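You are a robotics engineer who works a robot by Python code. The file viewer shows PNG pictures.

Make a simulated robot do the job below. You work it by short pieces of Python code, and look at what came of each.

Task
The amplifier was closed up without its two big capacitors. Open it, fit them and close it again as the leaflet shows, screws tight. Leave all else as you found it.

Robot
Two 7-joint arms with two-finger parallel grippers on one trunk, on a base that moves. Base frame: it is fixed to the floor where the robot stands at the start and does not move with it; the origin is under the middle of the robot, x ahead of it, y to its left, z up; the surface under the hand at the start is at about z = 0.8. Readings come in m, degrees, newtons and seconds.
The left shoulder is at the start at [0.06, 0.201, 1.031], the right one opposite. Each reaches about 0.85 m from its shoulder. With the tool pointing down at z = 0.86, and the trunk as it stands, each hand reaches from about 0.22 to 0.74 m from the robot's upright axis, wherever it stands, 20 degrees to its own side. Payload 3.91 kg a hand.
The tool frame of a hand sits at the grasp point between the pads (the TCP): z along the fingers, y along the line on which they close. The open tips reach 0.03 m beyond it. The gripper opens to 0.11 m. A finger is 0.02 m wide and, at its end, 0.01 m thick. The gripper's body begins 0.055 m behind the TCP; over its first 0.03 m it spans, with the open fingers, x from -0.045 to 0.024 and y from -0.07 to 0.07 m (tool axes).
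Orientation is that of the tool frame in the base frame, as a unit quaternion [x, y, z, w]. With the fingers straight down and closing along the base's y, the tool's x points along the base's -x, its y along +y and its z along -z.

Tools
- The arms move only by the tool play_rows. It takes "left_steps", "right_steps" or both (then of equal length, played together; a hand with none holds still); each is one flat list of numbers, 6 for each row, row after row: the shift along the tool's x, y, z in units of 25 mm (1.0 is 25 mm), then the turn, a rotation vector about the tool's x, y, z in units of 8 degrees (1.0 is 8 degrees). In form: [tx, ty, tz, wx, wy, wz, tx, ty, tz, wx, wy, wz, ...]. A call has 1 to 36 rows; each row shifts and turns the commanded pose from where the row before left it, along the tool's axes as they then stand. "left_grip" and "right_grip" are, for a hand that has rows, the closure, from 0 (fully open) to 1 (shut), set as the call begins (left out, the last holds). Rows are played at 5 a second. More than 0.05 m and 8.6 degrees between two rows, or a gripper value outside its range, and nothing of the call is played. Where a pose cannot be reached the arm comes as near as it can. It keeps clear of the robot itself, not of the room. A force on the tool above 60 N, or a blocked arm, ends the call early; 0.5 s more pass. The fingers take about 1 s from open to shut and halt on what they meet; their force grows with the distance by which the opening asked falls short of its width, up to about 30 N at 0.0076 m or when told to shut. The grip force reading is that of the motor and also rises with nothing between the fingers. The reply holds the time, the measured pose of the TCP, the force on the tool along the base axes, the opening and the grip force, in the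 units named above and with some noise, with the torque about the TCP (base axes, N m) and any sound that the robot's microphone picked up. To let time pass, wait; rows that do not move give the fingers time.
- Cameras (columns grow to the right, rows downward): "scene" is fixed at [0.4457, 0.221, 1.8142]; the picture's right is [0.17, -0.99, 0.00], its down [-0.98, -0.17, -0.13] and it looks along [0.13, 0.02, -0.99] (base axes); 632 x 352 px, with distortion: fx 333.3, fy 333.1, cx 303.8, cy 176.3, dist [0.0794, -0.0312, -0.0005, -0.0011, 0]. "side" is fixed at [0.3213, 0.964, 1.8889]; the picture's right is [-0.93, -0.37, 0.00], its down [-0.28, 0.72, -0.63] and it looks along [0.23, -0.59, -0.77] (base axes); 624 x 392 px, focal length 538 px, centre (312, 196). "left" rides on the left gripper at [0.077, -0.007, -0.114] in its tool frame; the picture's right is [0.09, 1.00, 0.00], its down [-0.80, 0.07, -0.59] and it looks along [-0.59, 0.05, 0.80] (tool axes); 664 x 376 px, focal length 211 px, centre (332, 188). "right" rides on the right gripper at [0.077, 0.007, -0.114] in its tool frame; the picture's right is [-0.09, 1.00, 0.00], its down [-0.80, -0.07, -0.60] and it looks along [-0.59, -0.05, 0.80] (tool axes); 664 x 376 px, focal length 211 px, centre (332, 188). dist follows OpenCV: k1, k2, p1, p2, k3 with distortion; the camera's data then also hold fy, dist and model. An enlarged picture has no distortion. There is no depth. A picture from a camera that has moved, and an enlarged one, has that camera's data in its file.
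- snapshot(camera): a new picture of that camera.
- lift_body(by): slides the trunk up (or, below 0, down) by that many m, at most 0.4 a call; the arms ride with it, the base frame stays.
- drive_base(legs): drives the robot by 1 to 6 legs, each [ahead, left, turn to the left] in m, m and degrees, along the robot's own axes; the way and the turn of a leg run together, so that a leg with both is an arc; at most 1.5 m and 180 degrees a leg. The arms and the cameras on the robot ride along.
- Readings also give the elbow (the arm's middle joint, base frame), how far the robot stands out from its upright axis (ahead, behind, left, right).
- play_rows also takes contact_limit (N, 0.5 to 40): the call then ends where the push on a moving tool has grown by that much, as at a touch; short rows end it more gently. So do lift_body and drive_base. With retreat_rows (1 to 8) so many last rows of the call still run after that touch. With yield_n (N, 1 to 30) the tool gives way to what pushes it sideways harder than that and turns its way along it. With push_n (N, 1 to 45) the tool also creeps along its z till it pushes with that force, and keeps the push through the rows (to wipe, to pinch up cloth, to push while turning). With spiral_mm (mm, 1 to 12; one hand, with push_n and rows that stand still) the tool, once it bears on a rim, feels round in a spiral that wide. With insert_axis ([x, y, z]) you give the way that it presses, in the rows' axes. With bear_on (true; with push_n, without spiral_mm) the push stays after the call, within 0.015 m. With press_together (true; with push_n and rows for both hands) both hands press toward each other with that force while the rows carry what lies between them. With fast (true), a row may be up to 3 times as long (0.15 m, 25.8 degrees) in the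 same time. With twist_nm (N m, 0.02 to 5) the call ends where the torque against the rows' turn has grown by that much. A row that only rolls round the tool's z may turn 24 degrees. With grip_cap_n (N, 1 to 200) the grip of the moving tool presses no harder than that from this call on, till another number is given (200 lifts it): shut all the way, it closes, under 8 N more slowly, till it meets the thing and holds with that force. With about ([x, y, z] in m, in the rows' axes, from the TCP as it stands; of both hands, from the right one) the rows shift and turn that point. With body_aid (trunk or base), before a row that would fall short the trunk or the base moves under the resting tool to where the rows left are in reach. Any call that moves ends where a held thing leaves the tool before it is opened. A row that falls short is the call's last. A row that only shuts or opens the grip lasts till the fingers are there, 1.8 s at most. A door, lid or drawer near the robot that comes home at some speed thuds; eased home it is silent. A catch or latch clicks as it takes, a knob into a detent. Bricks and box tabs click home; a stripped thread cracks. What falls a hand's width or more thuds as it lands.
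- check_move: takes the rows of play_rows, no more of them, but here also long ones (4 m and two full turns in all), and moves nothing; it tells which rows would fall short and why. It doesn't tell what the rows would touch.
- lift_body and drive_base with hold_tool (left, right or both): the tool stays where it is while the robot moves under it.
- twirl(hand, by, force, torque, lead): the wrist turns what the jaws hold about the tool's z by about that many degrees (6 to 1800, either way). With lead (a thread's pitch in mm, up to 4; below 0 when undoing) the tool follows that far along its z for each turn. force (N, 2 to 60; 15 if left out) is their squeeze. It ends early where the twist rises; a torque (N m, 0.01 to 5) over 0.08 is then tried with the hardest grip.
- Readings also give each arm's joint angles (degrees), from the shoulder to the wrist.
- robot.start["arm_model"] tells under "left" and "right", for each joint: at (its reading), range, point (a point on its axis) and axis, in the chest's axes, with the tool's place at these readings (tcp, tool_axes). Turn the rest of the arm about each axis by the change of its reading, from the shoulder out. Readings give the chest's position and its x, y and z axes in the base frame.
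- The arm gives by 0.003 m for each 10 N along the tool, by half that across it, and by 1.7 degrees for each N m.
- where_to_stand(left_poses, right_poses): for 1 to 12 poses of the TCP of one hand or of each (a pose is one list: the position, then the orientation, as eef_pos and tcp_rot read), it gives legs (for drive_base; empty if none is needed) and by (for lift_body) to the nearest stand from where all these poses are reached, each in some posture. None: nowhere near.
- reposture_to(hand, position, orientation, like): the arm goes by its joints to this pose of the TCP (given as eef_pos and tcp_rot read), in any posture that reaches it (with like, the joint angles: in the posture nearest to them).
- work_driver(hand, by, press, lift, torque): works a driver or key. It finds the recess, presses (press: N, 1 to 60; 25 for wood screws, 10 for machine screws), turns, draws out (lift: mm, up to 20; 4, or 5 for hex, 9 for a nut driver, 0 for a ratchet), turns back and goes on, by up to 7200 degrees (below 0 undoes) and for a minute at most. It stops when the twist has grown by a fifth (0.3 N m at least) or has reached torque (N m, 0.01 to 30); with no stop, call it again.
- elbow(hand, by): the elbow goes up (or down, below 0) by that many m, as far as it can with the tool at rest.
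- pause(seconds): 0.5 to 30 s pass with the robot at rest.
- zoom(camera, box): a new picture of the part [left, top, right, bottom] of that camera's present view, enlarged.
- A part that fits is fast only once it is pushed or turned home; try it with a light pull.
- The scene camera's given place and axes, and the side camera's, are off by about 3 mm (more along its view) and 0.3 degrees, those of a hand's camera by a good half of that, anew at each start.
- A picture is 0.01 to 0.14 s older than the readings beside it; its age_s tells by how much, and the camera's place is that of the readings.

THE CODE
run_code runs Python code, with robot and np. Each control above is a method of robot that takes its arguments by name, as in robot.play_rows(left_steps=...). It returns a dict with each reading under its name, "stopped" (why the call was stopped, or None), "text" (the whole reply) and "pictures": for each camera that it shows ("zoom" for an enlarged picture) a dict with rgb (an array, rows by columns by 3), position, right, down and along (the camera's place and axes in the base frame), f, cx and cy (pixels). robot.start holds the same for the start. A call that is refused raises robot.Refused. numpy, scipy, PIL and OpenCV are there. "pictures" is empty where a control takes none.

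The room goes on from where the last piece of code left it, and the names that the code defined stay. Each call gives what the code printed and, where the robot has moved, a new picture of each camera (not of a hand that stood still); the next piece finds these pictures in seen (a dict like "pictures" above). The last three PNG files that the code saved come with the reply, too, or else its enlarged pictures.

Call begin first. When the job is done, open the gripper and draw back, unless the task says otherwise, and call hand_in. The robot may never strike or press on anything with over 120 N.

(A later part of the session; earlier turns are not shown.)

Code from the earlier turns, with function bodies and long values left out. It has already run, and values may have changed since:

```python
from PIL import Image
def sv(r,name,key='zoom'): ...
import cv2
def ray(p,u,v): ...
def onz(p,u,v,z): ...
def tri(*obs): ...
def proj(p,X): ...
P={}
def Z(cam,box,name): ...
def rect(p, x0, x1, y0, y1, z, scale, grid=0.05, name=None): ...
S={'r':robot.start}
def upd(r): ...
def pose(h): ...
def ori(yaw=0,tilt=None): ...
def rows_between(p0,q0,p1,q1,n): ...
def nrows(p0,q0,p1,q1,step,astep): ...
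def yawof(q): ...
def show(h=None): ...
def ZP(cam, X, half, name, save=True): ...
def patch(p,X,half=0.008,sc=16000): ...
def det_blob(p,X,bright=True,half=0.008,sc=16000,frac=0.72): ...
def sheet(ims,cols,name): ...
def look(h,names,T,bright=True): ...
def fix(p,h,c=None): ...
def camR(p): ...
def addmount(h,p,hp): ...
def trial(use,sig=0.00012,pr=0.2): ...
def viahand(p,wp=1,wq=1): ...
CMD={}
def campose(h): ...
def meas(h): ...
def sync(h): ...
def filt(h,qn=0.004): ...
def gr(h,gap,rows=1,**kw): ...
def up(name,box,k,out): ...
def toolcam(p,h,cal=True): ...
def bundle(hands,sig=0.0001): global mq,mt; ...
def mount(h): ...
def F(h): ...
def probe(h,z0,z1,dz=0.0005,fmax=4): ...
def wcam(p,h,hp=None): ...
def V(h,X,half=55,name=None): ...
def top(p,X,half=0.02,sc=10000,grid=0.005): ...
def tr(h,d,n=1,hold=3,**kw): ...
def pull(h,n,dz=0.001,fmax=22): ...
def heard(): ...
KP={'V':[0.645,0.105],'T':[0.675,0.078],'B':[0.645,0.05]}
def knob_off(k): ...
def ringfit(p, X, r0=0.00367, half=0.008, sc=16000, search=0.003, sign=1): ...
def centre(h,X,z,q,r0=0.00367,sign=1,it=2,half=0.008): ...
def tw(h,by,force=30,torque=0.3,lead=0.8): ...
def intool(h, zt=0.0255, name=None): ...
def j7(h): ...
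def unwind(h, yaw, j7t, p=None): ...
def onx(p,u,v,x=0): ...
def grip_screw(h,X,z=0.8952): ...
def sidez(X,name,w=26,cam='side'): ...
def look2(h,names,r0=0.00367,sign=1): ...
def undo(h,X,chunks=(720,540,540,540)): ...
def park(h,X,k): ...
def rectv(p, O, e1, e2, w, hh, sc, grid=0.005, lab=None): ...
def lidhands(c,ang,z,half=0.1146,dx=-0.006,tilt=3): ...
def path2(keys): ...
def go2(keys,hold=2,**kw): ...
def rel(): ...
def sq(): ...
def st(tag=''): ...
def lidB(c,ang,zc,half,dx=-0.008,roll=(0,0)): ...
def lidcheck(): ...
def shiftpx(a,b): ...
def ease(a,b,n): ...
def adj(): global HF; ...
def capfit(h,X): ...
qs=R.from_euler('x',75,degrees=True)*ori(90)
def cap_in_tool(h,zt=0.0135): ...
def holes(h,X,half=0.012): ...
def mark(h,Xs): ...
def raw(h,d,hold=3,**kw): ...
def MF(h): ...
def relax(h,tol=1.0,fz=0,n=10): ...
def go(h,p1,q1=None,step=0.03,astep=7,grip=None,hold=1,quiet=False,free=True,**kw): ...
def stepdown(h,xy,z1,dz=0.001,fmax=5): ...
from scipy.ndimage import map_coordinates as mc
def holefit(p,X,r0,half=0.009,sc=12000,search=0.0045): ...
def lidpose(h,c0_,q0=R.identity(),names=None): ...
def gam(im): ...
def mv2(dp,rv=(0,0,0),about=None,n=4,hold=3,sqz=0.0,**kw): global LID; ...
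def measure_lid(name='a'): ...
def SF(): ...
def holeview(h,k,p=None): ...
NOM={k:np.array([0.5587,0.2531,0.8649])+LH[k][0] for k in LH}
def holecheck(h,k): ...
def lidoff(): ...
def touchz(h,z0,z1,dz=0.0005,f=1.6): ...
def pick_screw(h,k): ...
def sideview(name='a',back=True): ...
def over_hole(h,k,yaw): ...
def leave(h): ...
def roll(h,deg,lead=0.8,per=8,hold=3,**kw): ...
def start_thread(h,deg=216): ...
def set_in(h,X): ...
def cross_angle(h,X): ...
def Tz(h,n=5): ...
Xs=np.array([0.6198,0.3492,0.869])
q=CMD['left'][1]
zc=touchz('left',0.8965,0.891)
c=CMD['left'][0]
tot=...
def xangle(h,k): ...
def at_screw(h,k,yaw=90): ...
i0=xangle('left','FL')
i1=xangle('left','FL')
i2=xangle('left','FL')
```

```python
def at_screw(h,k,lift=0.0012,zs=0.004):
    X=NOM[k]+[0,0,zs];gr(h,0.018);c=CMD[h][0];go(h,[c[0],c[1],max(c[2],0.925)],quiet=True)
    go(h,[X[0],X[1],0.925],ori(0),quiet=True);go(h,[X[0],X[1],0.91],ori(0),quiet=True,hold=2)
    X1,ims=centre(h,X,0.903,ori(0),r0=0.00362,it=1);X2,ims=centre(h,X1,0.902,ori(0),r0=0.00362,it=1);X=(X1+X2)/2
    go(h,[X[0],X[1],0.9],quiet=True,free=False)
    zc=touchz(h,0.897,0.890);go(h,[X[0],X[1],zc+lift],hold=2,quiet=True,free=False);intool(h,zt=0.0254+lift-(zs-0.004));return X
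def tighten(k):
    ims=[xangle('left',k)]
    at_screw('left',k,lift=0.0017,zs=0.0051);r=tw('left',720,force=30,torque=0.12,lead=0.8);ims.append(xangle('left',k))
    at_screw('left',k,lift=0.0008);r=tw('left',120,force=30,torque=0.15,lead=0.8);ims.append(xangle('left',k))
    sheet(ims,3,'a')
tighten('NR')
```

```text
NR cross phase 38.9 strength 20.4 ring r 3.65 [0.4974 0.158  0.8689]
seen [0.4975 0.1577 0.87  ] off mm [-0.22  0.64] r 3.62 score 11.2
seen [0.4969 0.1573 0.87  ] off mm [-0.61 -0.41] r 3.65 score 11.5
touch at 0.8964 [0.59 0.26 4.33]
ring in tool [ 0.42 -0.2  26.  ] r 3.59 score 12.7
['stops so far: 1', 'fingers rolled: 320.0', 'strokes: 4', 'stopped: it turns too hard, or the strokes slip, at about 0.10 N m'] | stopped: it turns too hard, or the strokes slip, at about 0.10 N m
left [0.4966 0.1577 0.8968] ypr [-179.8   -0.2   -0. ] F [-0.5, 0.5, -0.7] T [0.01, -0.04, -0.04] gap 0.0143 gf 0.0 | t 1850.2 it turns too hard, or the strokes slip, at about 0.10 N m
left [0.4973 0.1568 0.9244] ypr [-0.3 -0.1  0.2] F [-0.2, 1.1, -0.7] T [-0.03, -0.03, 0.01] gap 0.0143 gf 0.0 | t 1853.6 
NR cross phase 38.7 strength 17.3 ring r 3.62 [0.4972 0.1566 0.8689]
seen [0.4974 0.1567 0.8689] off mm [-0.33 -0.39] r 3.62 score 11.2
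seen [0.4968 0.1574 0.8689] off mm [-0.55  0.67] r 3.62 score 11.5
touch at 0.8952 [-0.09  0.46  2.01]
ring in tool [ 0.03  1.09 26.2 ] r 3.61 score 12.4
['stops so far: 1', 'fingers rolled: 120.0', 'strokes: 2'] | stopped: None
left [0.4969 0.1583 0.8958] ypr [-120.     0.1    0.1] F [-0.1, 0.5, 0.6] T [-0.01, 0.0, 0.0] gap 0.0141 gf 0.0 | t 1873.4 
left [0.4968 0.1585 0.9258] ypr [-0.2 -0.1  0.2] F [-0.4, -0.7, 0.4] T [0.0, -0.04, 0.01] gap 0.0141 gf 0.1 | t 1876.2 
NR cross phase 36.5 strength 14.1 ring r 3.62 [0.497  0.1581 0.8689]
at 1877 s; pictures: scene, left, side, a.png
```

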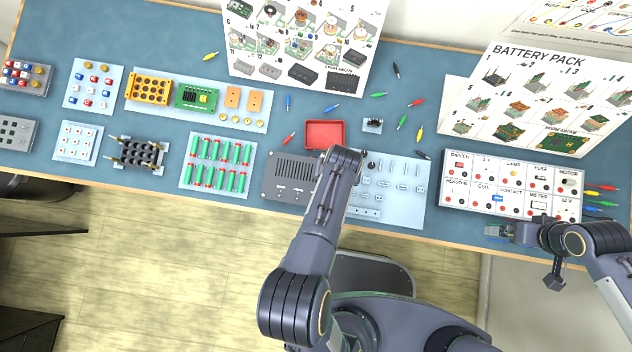

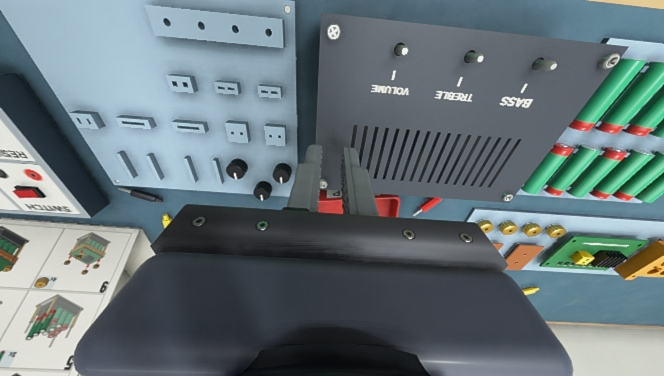

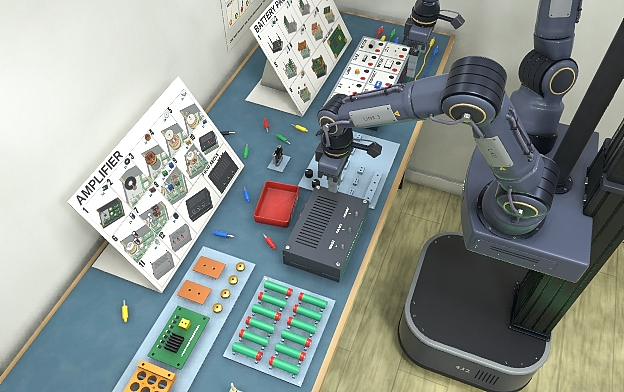

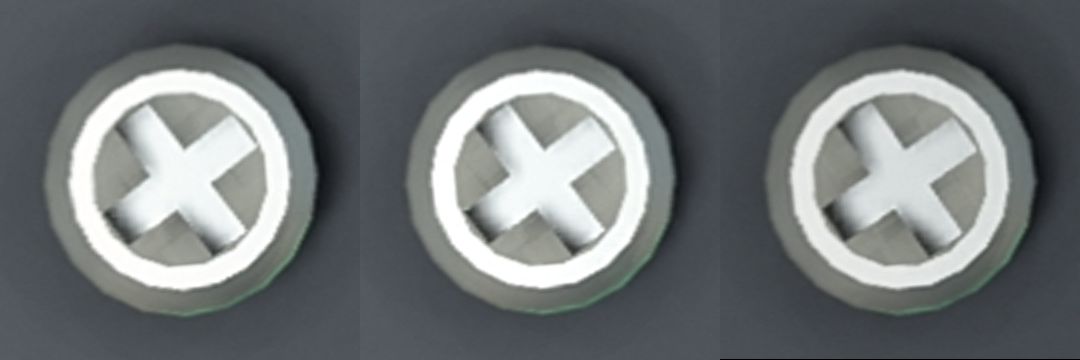

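```python
tighten('FR');Image.open('a.png').save('b.png');tighten('NL')
```

```text
FR cross phase 53.1 strength 16.3 ring r 3.65 [0.6194 0.1568 0.8689]
seen [0.6196 0.1575 0.87  ] off mm [-0.06  0.39] r 3.68 score 7.0
seen [0.6195 0.1579 0.87  ] off mm [-0.16  0.39] r 3.68 score 7.2
touch at 0.8942 [ 0.39 -0.01  2.09]
ring in tool [ 0.98 -0.3  26.  ] r 3.67 score 8.2
['stops so far: 1', 'fingers rolled: 720.0', 'strokes: 5'] | stopped: None
left [0.6182 0.1572 0.8971] ypr [-179.7   -0.     0.1] F [0.8, 0.7, -0.4] T [0.01, -0.01, 0.03] gap 0.0145 gf 0.1 | t 1930.7 
left [0.619  0.1587 0.9249] ypr [-0.1  0.1 -0.1] F [0.0, 0.4, 0.3] T [0.0, -0.02, 0.02] gap 0.0145 gf 0.1 | t 1934.2 
FR cross phase 42.6 strength 18.7 ring r 3.62 [0.6194 0.157  0.8689]
seen [0.6188 0.1579 0.8689] off mm [-0.89  0.81] r 3.68 score 7.3
seen [0.6179 0.1576 0.8689] off mm [-0.94 -0.28] r 3.68 score 7.4
touch at 0.8948 [-0.97 -0.06  2.5 ]
ring in tool [-0.73 -0.25 26.2 ] r 3.61 score 9.2
['stops so far: 1', 'fingers rolled: 120.0', 'strokes: 2'] | stopped: None
left [0.6197 0.1583 0.8961] ypr [-119.8    0.3   -0.1] F [0.8, -0.6, 1.1] T [-0.02, 0.0, 0.01] gap 0.0143 gf 0.1 | t 1954.9 
left [0.6185 0.1584 0.9246] ypr [-0.3  0.2  0.1] F [-0.5, 0.0, 0.1] T [-0.03, 0.0, 0.01] gap 0.0143 gf 0.0 | t 1957.7 
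FR cross phase 41.3 strength 17.8 ring r 3.62 [0.6202 0.1573 0.8689]
NL cross phase 62.4 strength 32.9 ring r 3.65 [0.4984 0.3491 0.8689]
seen [0.4978 0.3493 0.87  ] off mm [0.08 0.17] r 3.62 score 12.1
seen [0.4978 0.3492 0.87  ] off mm [ 0.03 -0.08] r 3.62 score 12.9
touch at 0.8942 [ 0.41 -0.41  1.97]
ring in tool [ 0.42 -0.34 26.  ] r 3.62 score 12.4
['stops so far: 1', 'fingers rolled: 720.0', 'strokes: 6'] | stopped: None
left [0.497  0.3499 0.8965] ypr [-0.8 -0.1  0.5] F [0.1, -0.7, -0.1] T [0.0, -0.02, 0.01] gap 0.0144 gf 0.2 | t 2020.6 
NL cross phase 59.5 strength 32.0 ring r 3.65 [0.4968 0.349  0.8689]
seen [0.4968 0.35   0.8689] off mm [-0.89  0.94] r 3.59 score 11.4
seen [0.4974 0.3508 0.8689] off mm [0.61 0.77] r 3.62 score 12.8
touch at 0.8954 [-0.36  1.34  2.72]
ring in tool [-0.97  0.   26.2 ] r 3.61 score 13.7
['stops so far: 1', 'fingers rolled: 120.0', 'strokes: 2'] | stopped: None
left [0.4972 0.3492 0.897 ] ypr [-120.1   -0.1   -0.3] F [0.7, 0.2, -0.1] T [0.03, 0.02, 0.01] gap 0.0148 gf 0.1 | t 2040.6 
left [0.499  0.3493 0.9247] ypr [ 0.3 -0.2  0.1] F [0.6, -0.5, 0.0] T [0.01, 0.0, -0.01] gap 0.0148 gf 0.1 | t 2043.9 
NL cross phase 58.3 strength 33.2 ring r 3.62 [0.4977 0.3499 0.8689]
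at 2045 s; pictures: scene, left, side, b.png, a.png
```

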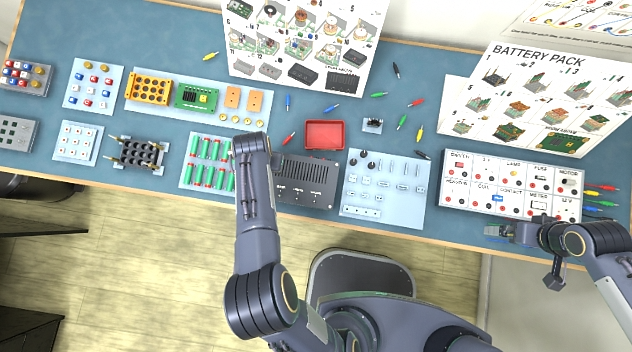

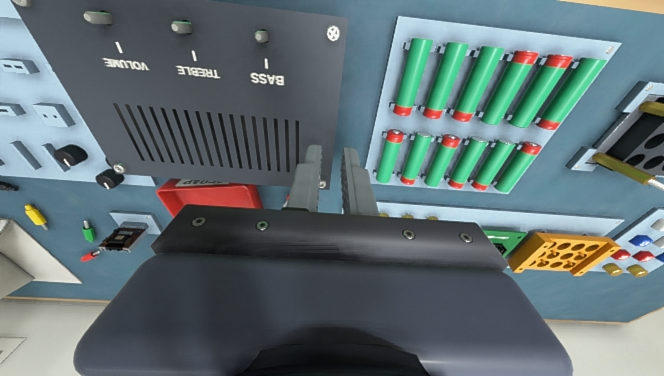

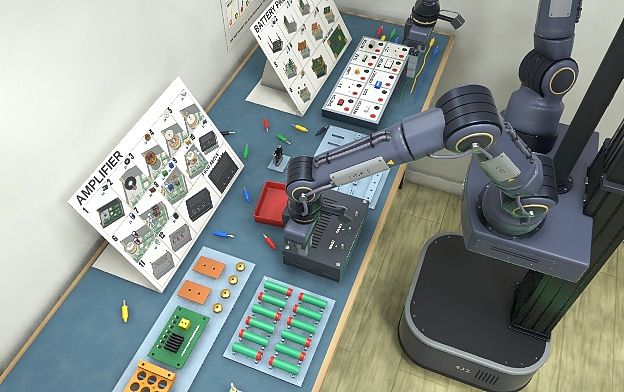

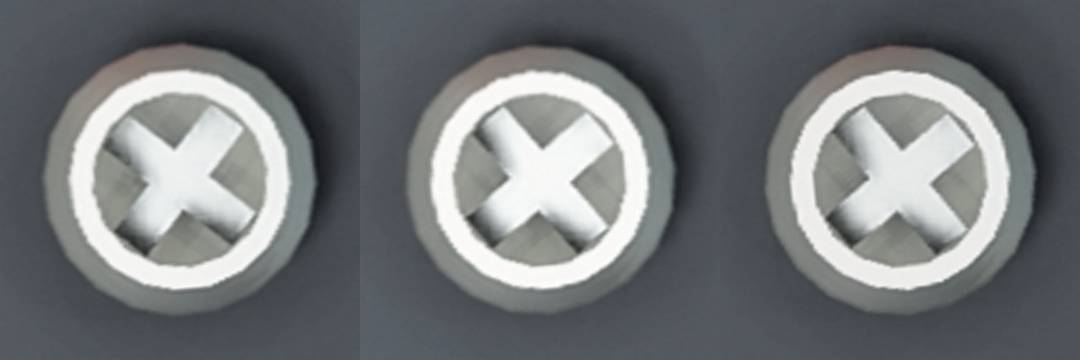

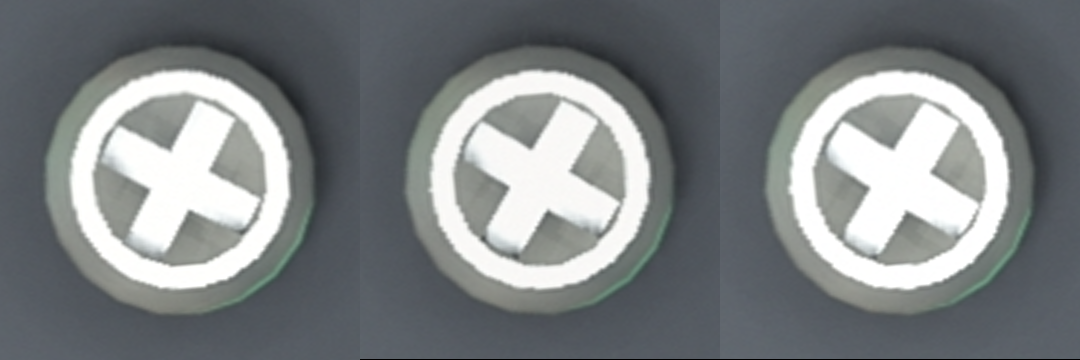

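```python
go('left',[0.55,0.36,0.97],ori(0),quiet=True);go('left',[0.45,0.45,1.02],ori(0),quiet=True)
go('right',[0.56,-0.12,1.04],ori(45),grip=0,quiet=True)
go('right',[0.56,0.11,1.0],qs,quiet=True);go('right',[0.56,0.125,0.93],qs,step=0.015,contact_limit=4,quiet=True);go('right',[0.56,0.125,0.9145],qs,step=0.005,contact_limit=4,hold=2)
def headside(h,k,w=0.02):
    X=NOM[k];p=V(h,X,55);d=X-p['position'];d[2]=0;d/=np.linalg.norm(d);e1=np.cross(d,[0,0,1])
    W=int(w*22000);H=int(0.012*22000);a=(np.arange(W)+.5)/22000-w/2;b=0.008-(np.arange(H)+.5)/22000
    Q=X+a[None,:,None]*e1+b[:,None,None]*np.array([0,0,1.]);dd=Q-p['position'];zz=dd@p['along']
    im=cv2.remap(p['rgb'],(p['cx']+p['f']*(dd@p['right'])/zz).astype(np.float32),(p['cy']+p['f']*(dd@p['down'])/zz).astype(np.float32),cv2.INTER_CUBIC)
    im=gam(im);cv2.putText(im,k,(4,16),0,0.6,(255,255,0),1);print(k,p['position']);return im
sheet([headside('right',k) for k in ('NR','FR','NL','FL')],2,'a')
```

```text
right [0.5594 0.1257 0.9144] ypr [ 89.5 -75.2   0.4] F [-0.8, 0.3, -0.8] T [0.02, 0.04, 0.01] gap 0.1101 gf 0.1 | t 2057.7 
NR [ 0.5542 -0.0029  0.8683]
FR [ 0.5542 -0.0029  0.8683]
NL [ 0.5542 -0.0029  0.8683]
FL [ 0.5542 -0.0029  0.8683]
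at 2058 s; pictures: scene, right, left, side, a.png
```

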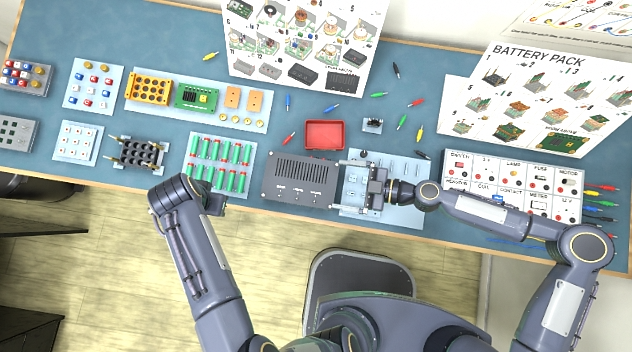

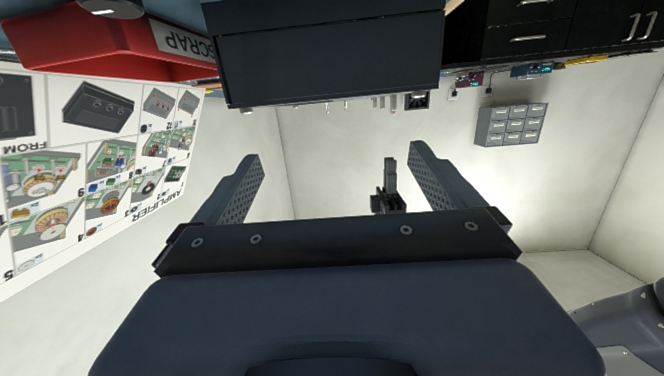

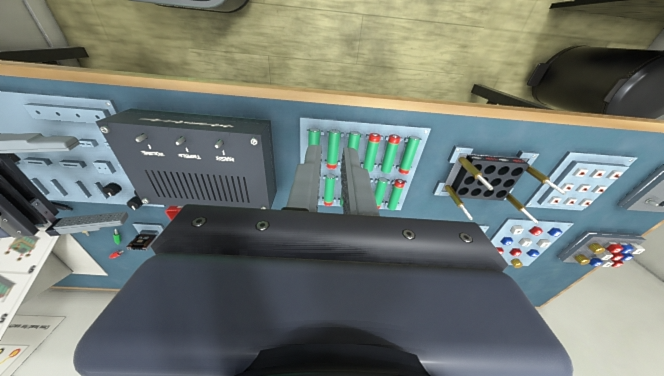

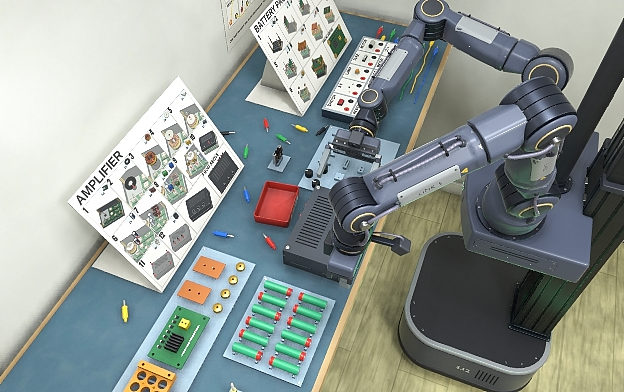

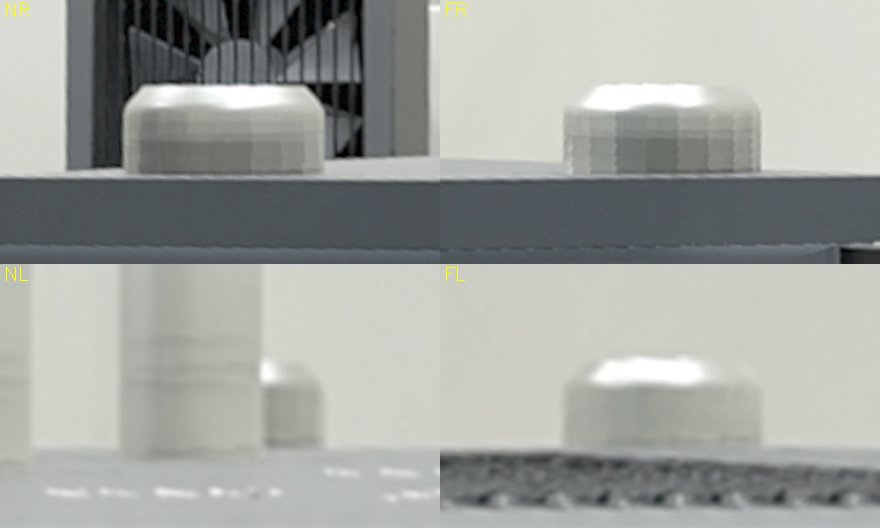

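```python
go('right',[0.56,0.11,1.0],qs,quiet=True);go('right',[0.56,-0.12,1.04],ori(45),quiet=True);go('right',[0.48,-0.3,1.02],ori(0),quiet=True)
def knobfit(h,X):
    p=V(h,X);half=0.014;sc=12000;im=patch(p,X,half,sc);g=cv2.GaussianBlur(im.astype(np.float32).mean(2),(0,0),1.0)
    c=int(half*sc);sub=np.zeros_like(g,bool);sub[c-150:c+40,c-50:c+50]=True
    lo=np.median(g[sub]);hi=g[sub].max();m=((g>(lo+hi)/2)&sub).astype(np.uint8)
    n,lab,stt,cen=cv2.connectedComponentsWithStats(m);i=1+np.argmax(stt[1:,4]);vs,us=np.where(lab==i)
    Pn=np.stack([X[0]+half-(vs+.5)/sc,X[1]+half-(us+.5)/sc],1);mu=Pn.mean(0);w,E=np.linalg.eigh(np.cov(Pn.T));a=E[:,1]*np.sign(E[0,1])
    Ln=np.sqrt(12*w[1]);W=np.array([*(mu-a*0.0052),X[2]]);yaw=np.degrees(np.arctan2(a[1],a[0]))
    im=gam(im);cv2.circle(im,(int((X[1]+half-W[1])*sc),int((X[0]+half-W[0])*sc)),int(0.0095*sc),(255,0,0),1)
    print('knob',W,'yaw',round(yaw,1),'len',round(Ln*1e3,2));return W,yaw,im
def pick_knob(k):
    h='left';W=np.array([*KP[k],0.8218]);gr(h,0.032);c=CMD[h][0];go(h,[c[0],c[1],max(c[2],0.95)],quiet=True)
    go(h,[W[0],W[1],0.95],ori(0),quiet=True);go(h,[W[0],W[1],0.89],ori(0),quiet=True);ims=[]
    for z in (0.866,0.857):
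        go(h,[W[0],W[1],z],ori(0),hold=2,quiet=True,step=0.01);W,yaw,im=knobfit(h,W);ims.append(im)
    r=go(h,[W[0],W[1],0.8385],ori(yaw),step=0.003,contact_limit=4,free=False)
    if r['stopped']: return None
    gr(h,0,4);show(h);tr(h,[0,0,0.02],n=4,hold=0);go(h,[W[0],W[1],0.94],quiet=True)
    c,q=CMD[h];Wk,yk,im=knobfit(h,c+q.apply([0,0,0.0166]));ims.append(im);d=q.inv().apply(Wk-c);dy=yk-yawof(q)[0];print('in tool',d*1e3,'pointer vs tool',round(dy,1))
    sheet(ims,3,'a');return d,dy
def over_shaft(k,d,dy):
    h='left';X=np.array([NOM[k][0],NOM[k][1],0.879]);q=ori(-dy);o=q.apply([d[0],d[1],0]);ims=[];Ws=[]
    go(h,[X[0]-o[0],X[1]-o[1],0.95],q,quiet=True)
    for z in (0.945,0.938):
        go(h,[X[0]-o[0],X[1]-o[1],z],q,hold=2,quiet=True);X,im,r,s=ringfit(V(h,X),X,0.00165,search=0.003);ims.append(im);Ws.append(X);print('shaft',X,round(r*1e3,2),round(s,1))
    sheet(ims,2,'b');V(h,X,55,'c');return (0.35*Ws[0]+0.65*Ws[1])-o
res=pick_knob('B')
if res: tg=over_shaft('B',*res);print(tg)
```

```text
knob [0.643  0.0496 0.8218] yaw 0.1 len 8.39
knob [0.6431 0.0486 0.8218] yaw 0.1 len 8.44
left [0.6429 0.0477 0.8444] ypr [ 0.2 -0.2 -0.1] F [1.0, 0.8, 1.0] T [0.0, -0.01, 0.0] gap 0.0315 gf 0.1 | t 2074.7 stopped in row 7 (left hand): the force on the tool changed by as much as was asked; the commanded pose now lies on the row's line, as far along as the tool got
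at 2075 s; pictures: scene, right, left, side, 2088_zoom.png, 2091_zoom.png
```

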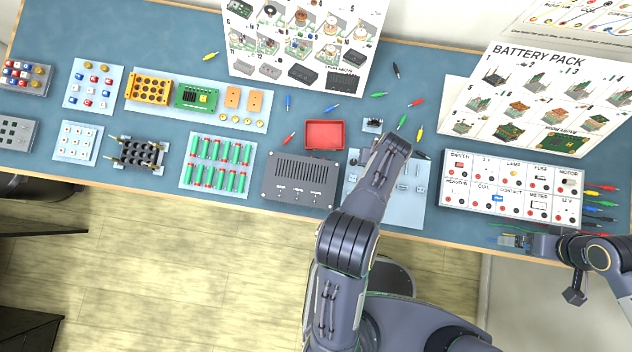

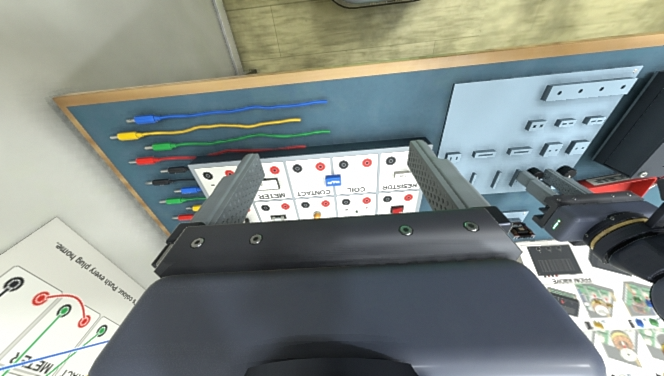

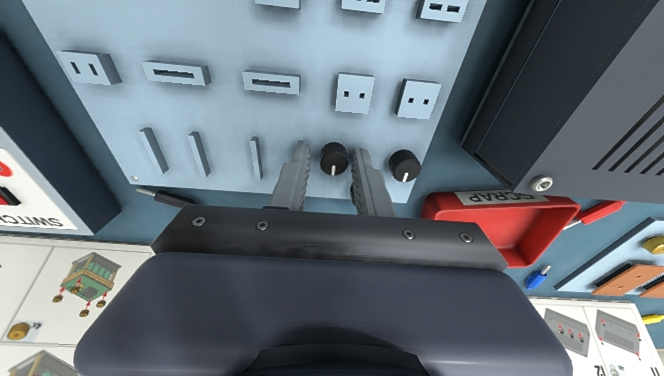

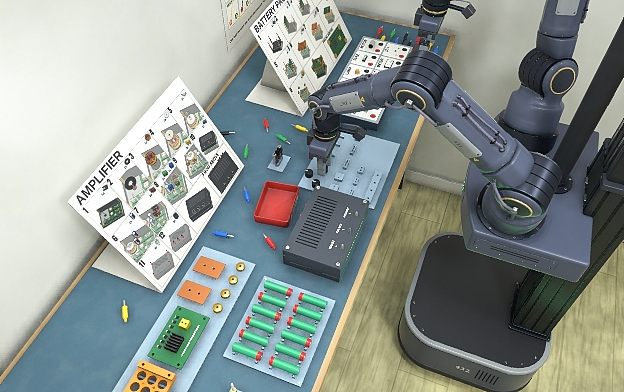

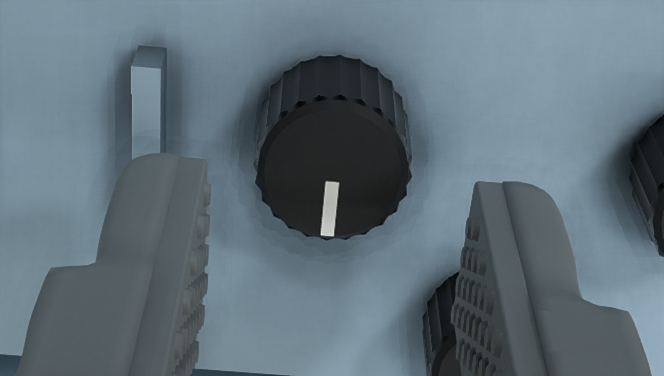

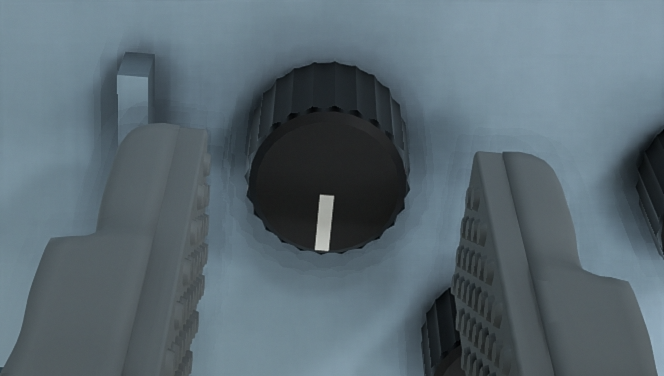

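```python
show('left')
print(KP, NOM)
```

```text
left [0.6429 0.0477 0.8444] ypr [ 0.2 -0.2 -0.1] F [1.0, 0.8, 1.0] T [0.0, -0.01, 0.0] gap 0.0315 gf 0.1 | t 2074.7 stopped in row 7 (left hand): the force on the tool changed by as much as was asked; the commanded pose now lies on the row's line, as far along as the tool got
{'V': [0.645, 0.105], 'T': [0.675, 0.078], 'B': [0.645, 0.05]} {'NR': array([0.4977, 0.1571, 0.8649]), 'NL': array([0.4977, 0.3491, 0.8649]), 'FR': array([0.6197, 0.1571, 0.8649]), 'FL': array([0.6197, 0.3491, 0.8649]), 'V': array([0.5037, 0.2031, 0.8649]), 'T': array([0.5037, 0.2531, 0.8649]), 'B': array([0.5037, 0.3031, 0.8649])}
at 2075 s; pictures: none, as the robot has not moved
```

```python
h='left'
go(h,[0.643,0.049,0.857],ori(0),step=0.004,hold=2)
W,yaw,im=knobfit(h,np.array([0.643,0.049,0.8218]))
Image.fromarray(im).save('a.png')
V(h,W,110,'b')
print(MF(h))
```

```text
left [0.644  0.0496 0.8565] ypr [-0.2  0.5 -0. ] F [0.4, -0.3, 0.6] T [0.03, -0.02, 0.0] gap 0.0315 gf 0.0 | t 2075.9 
knob [0.6436 0.0496 0.8218] yaw 0.0 len 8.42
[-0.03 -0.05  0.23]
at 2076 s; pictures: scene, left, side, a.png, b.png
```

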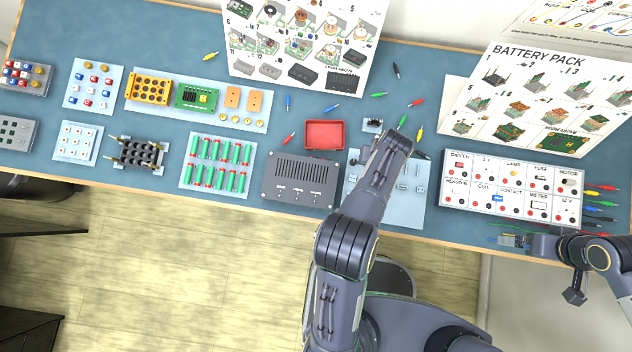

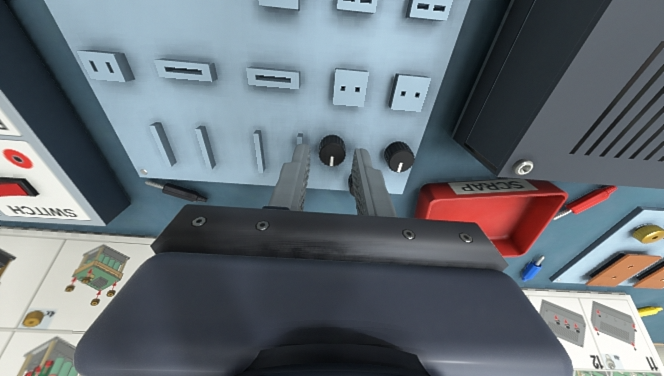

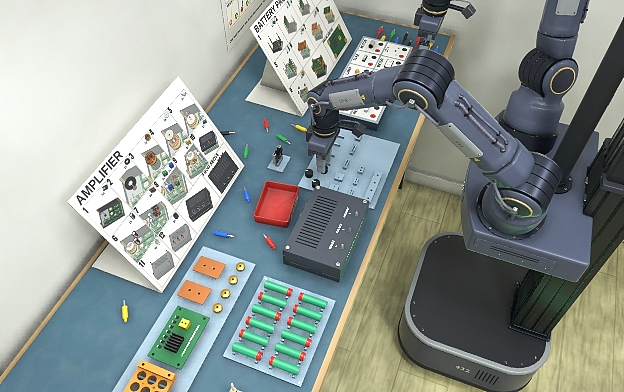

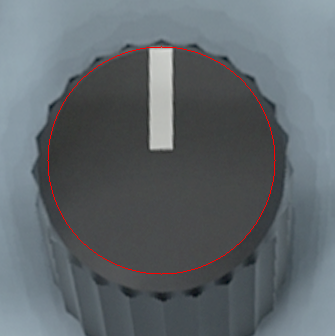

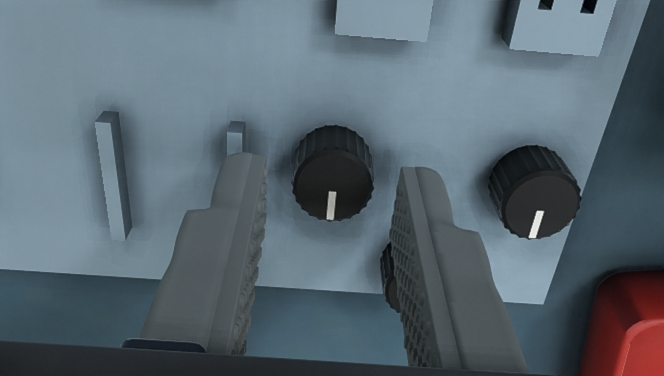

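```python
h='left'
gr(h,0.0255,3)
go(h,[0.6433,0.0499,0.850],ori(0),step=0.003,hold=2)
r=go(h,[0.6433,0.0499,0.8385],ori(0),step=0.002,contact_limit=3,free=False)
V(h,W,110,'b')
```

```text
left [0.6423 0.0501 0.8496] ypr [-0.2  0.   0.1] F [0.5, 0.2, -1.2] T [0.04, 0.01, 0.02] gap 0.0261 gf 0.1 | t 2078.3 
left [0.6434 0.0497 0.8386] ypr [-0.2  0.   0.1] F [0.8, -0.9, 0.8] T [0.03, 0.0, 0.0] gap 0.0261 gf 0.1 | t 2079.9
at 2080 s; pictures: scene, left, side, b.png
```

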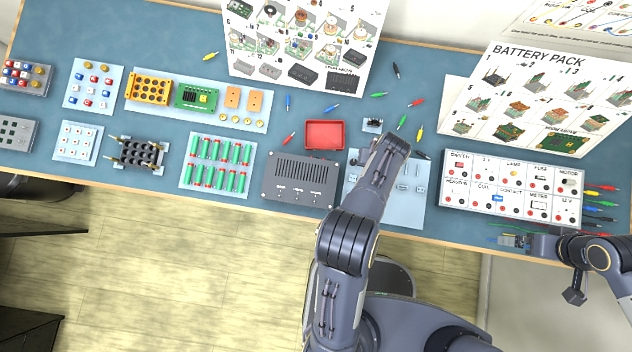

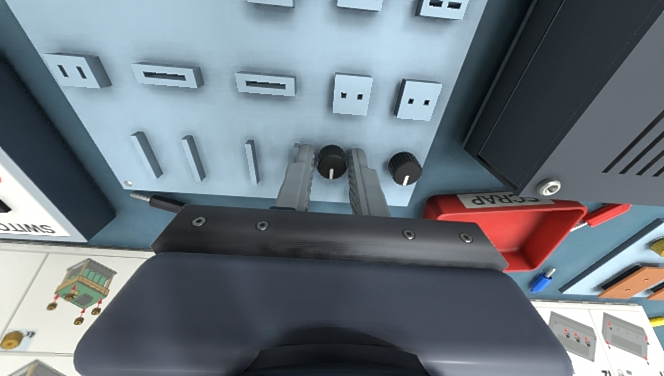

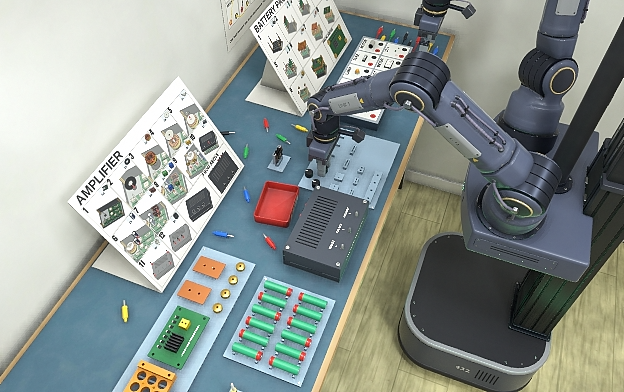

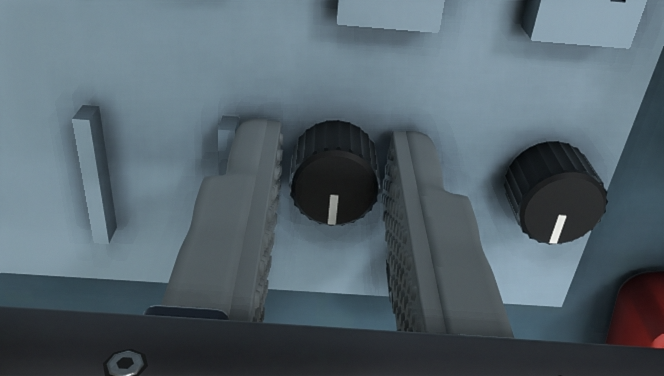

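```python
h='left'
gr(h,0,4);show(h);tr(h,[0,0,0.02],n=4,hold=0);go(h,[0.6433,0.0499,0.94],quiet=True)
c,q=CMD[h];Wk,yk,im=knobfit(h,c+q.apply([0,0,0.0166]));d=q.inv().apply(Wk-c);dy=yk-yawof(q)[0];print('in tool',d*1e3,'pointer vs tool',round(dy,1))
Image.fromarray(im).save('a.png')
xy=over_shaft('B',d,dy);print(xy);show(h)
```

```text
left [0.643  0.05   0.8383] ypr [-0.2  0.1  0.1] F [0.3, -0.7, -0.1] T [-0.03, 0.01, 0.01] gap 0.0209 gf 29.8 | t 2081.3 
knob [0.6452 0.0502 0.9234] yaw 0.4 len 8.56
in tool [-1.836   0.054  16.5987] pointer vs tool 0.4
shaft [0.5024 0.3032 0.879 ] 1.73 16.5
shaft [0.5035 0.3037 0.879 ] 1.62 8.3
[0.5013 0.3035 0.879 ]
left [0.4996 0.3031 0.9389] ypr [-0.2  0.1  0.1] F [0.3, 0.5, 0.3] T [0.0, 0.02, -0.02] gap 0.0209 gf 29.8 | t 2088.3
at 2088 s; pictures: scene, left, side, a.png, b.png, c.png
```

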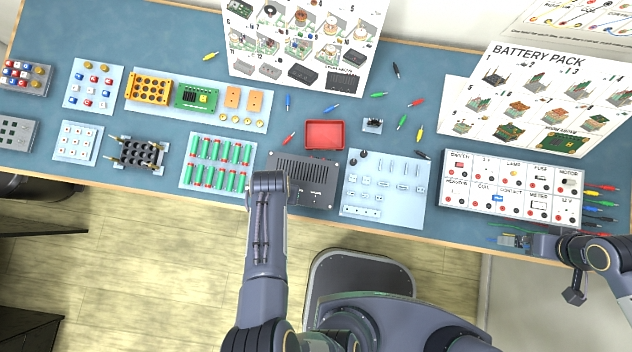

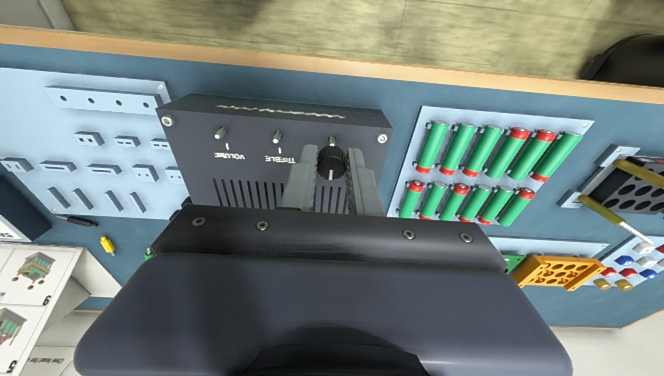

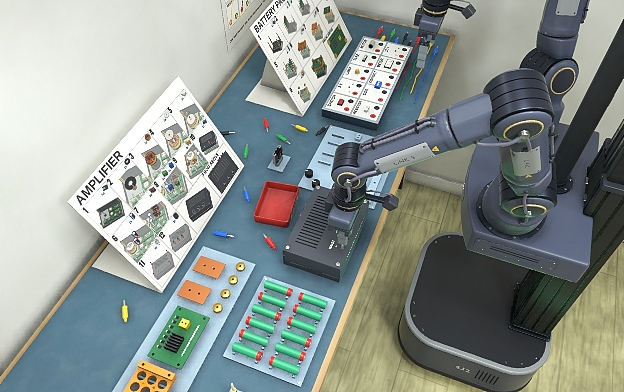

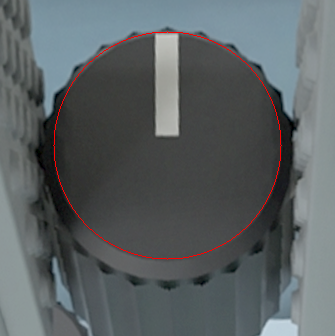

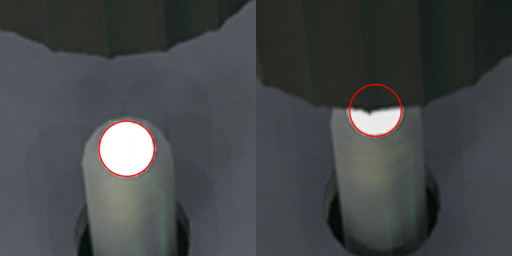

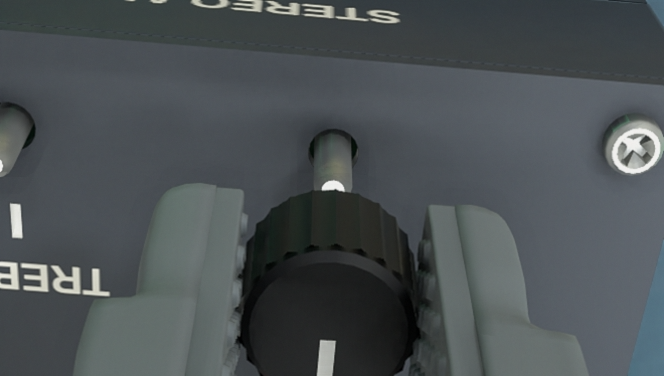

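```python
def kf(p,X):
    half=0.014;sc=12000;im=patch(p,X,half,sc);g=cv2.GaussianBlur(im.astype(np.float32).mean(2),(0,0),1.0)
    c=int(half*sc);sub=np.zeros_like(g,bool);sub[c-150:c+40,c-50:c+50]=True
    lo=np.median(g[sub]);hi=g[sub].max();m=((g>(lo+hi)/2)&sub).astype(np.uint8)
    n,lab,stt,cen=cv2.connectedComponentsWithStats(m);i=1+np.argmax(stt[1:,4]);vs,us=np.where(lab==i)
    Pn=np.stack([X[0]+half-(vs+.5)/sc,X[1]+half-(us+.5)/sc],1);mu=Pn.mean(0);w,E=np.linalg.eigh(np.cov(Pn.T));a=E[:,1]*np.sign(E[0,1])
    Ln=np.sqrt(12*w[1]);W=np.array([*(mu-a*0.0052),X[2]]);yaw=np.degrees(np.arctan2(a[1],a[0]))
    im=gam(im);cv2.circle(im,(int((X[1]+half-W[1])*sc),int((X[0]+half-W[0])*sc)),int(0.0095*sc),(255,0,0),1)
    print('knob',W,'yaw',round(yaw,1),'len',round(Ln*1e3,2));return W,yaw,im
pb=P['b'];W0,_,im0=kf(pb,np.array([0.6436,0.0496,0.8218]))
c,q=CMD['left'];p1=V('left',c+q.apply([0,0,0.0166]),110);W1,_,im1=kf(p1,c+q.apply([0,0,0.0166]));print(q.inv().apply(W1-c))
sheet([im0,im1],2,'a')
Image.fromarray(np.vstack([pb['raw']['rgb'],p1['raw']['rgb']])).save('b.png')
```

```text
knob [0.6442 0.0502 0.8218] yaw 0.3 len 8.53
knob [0.5021 0.303  0.9216] yaw -0.2 len 8.49
[-0.0017  0.      0.0166]
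at 2088 s; pictures: a.png, b.png
```

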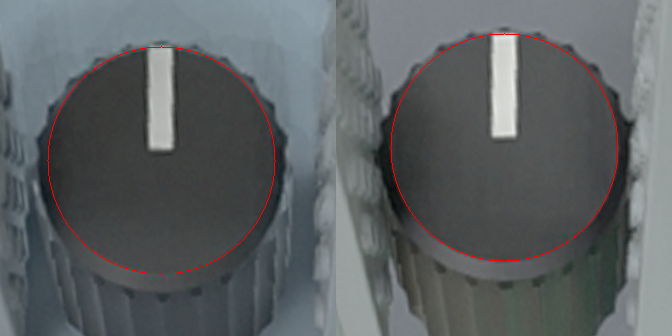

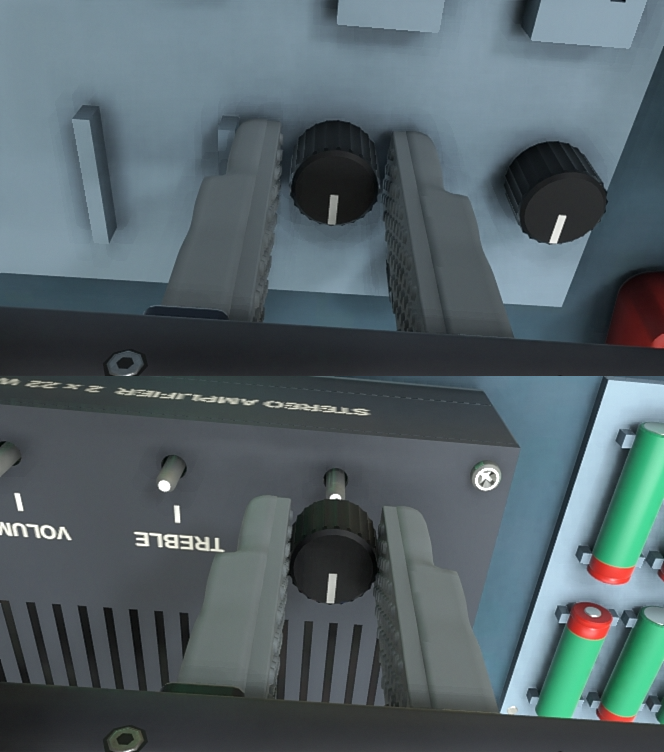

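```python
h='left';xy=[0.5010,0.3032]
go(h,[*xy,0.922],step=0.005,hold=2,quiet=True);go(h,[*xy,0.914],step=0.002,hold=3)
stepdown(h,xy,0.898,0.001,6)
V(h,np.array([*NOM['B'][:2],0.875]),70,'a')
```

```text
left [0.4995 0.3013 0.9131] ypr [-0.2  0.1  0.1] F [0.2, -0.5, -0.2] T [0.02, 0.0, -0.01] gap 0.0209 gf 29.6 | t 2091.1 
0.9128 [0.5004 0.3015 0.9115] [ 0.06  0.16 -0.17] []
0.9118 [0.5012 0.302  0.9103] [ 0.16  0.19 -0.13] []
0.9108 [0.5005 0.3031 0.9091] [-0.12 -0.06 -0.25] []
0.9098 [0.5006 0.3033 0.9087] [ 0.22 -0.01  0.72] []
0.9088 [0.5007 0.3026 0.9091] [1.1  0.33 0.97] []
0.9078 [0.5011 0.3038 0.9067] [1.99 0.52 1.88] []
0.9068 [0.5022 0.303  0.9051] [2.83 1.78 1.  ] []
0.9058 [0.503  0.3029 0.9043] [3.85 0.92 0.83] []
0.9048 [0.503  0.3027 0.9038] [3.67 2.09 1.28] []
0.9038 [0.5019 0.3032 0.9025] [4.17 1.13 1.57] []
0.9028 [0.5026 0.3025 0.9024] [3.65 2.24 1.82] []
0.9018 [0.5025 0.3026 0.9015] [3.72 1.69 1.25] []
0.9008 [0.5016 0.3024 0.9006] [4.09 0.93 1.35] []
0.8998 [0.5016 0.3031 0.8984] [2.04 0.29 0.44] []
0.8988 [0.503  0.3033 0.8987] [1.71 1.5  1.68] ['heard: snap']
0.8978 [0.5029 0.3034 0.8986] [2.7  0.57 4.42] []
at 2106 s; pictures: scene, left, side, a.png
```

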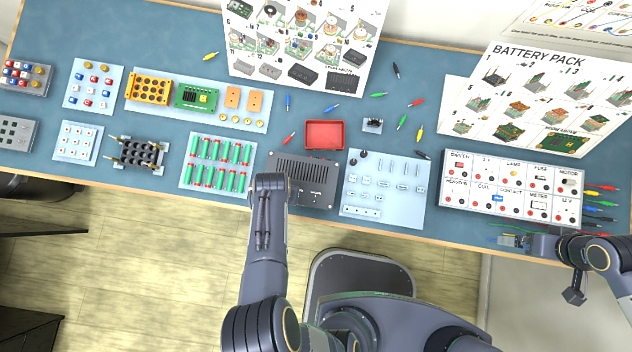

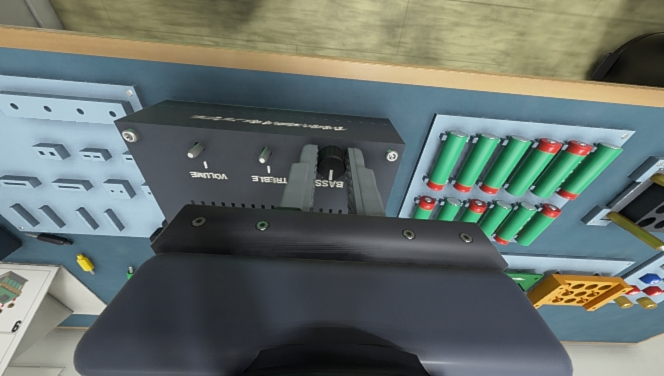

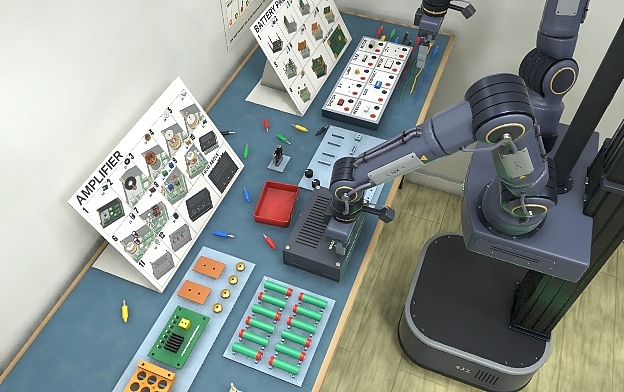

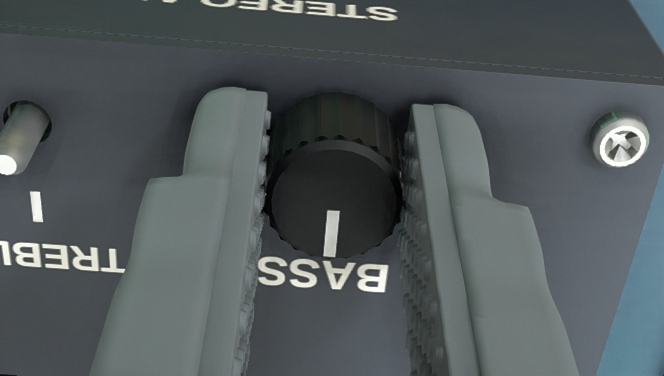

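```python
h='left'
raw(h,[0.001,0.0003,0.0012]);print(MF(h),heard())
raw(h,[0,0,0.0006]);print(MF(h),heard())
raw(h,[0,0,-0.0005]);print(MF(h),heard())
gr(h,0.030,3);c=CMD[h][0];go(h,[c[0],c[1],0.93],step=0.008,hold=2)
V(h,np.array([*NOM['B'][:2],0.875]),70,'c')
res=pick_knob('T');print(res)
```

```text
[0.54 2.11 2.35] []
[0.75 2.88 0.07] []
[0.53 2.93 2.01] []
left [0.502  0.3041 0.9272] ypr [-0.5 -0.  -0.1] F [-0.2, -0.4, -0.9] T [-0.01, 0.03, 0.0] gap 0.03 gf 0.1 | t 2110.7 
knob [0.6758 0.0781 0.8218] yaw -0.0 len 8.43
knob [0.6753 0.0779 0.8218] yaw 0.1 len 8.38
left [0.6756 0.078  0.8387] ypr [-0.2 -0.1  0.1] F [0.3, 0.1, -0.1] T [-0.02, -0.02, -0.02] gap 0.032 gf 0.0 | t 2119.6 
left [0.6756 0.0779 0.839 ] ypr [-0.1 -0.  -0.5] F [-0.5, 0.6, 0.1] T [0.0, -0.04, -0.01] gap 0.0213 gf 30.2 | t 2121.0 
knob [0.6856 0.0731 0.9234] yaw 89.9 len 8.15
in tool [-10.4427  -4.8112  16.6084] pointer vs tool 89.8
(array([-0.0104, -0.0048,  0.0166]), np.float64(89.84657004816357))
at 2123 s; pictures: scene, left, side, c.png, a.png
```

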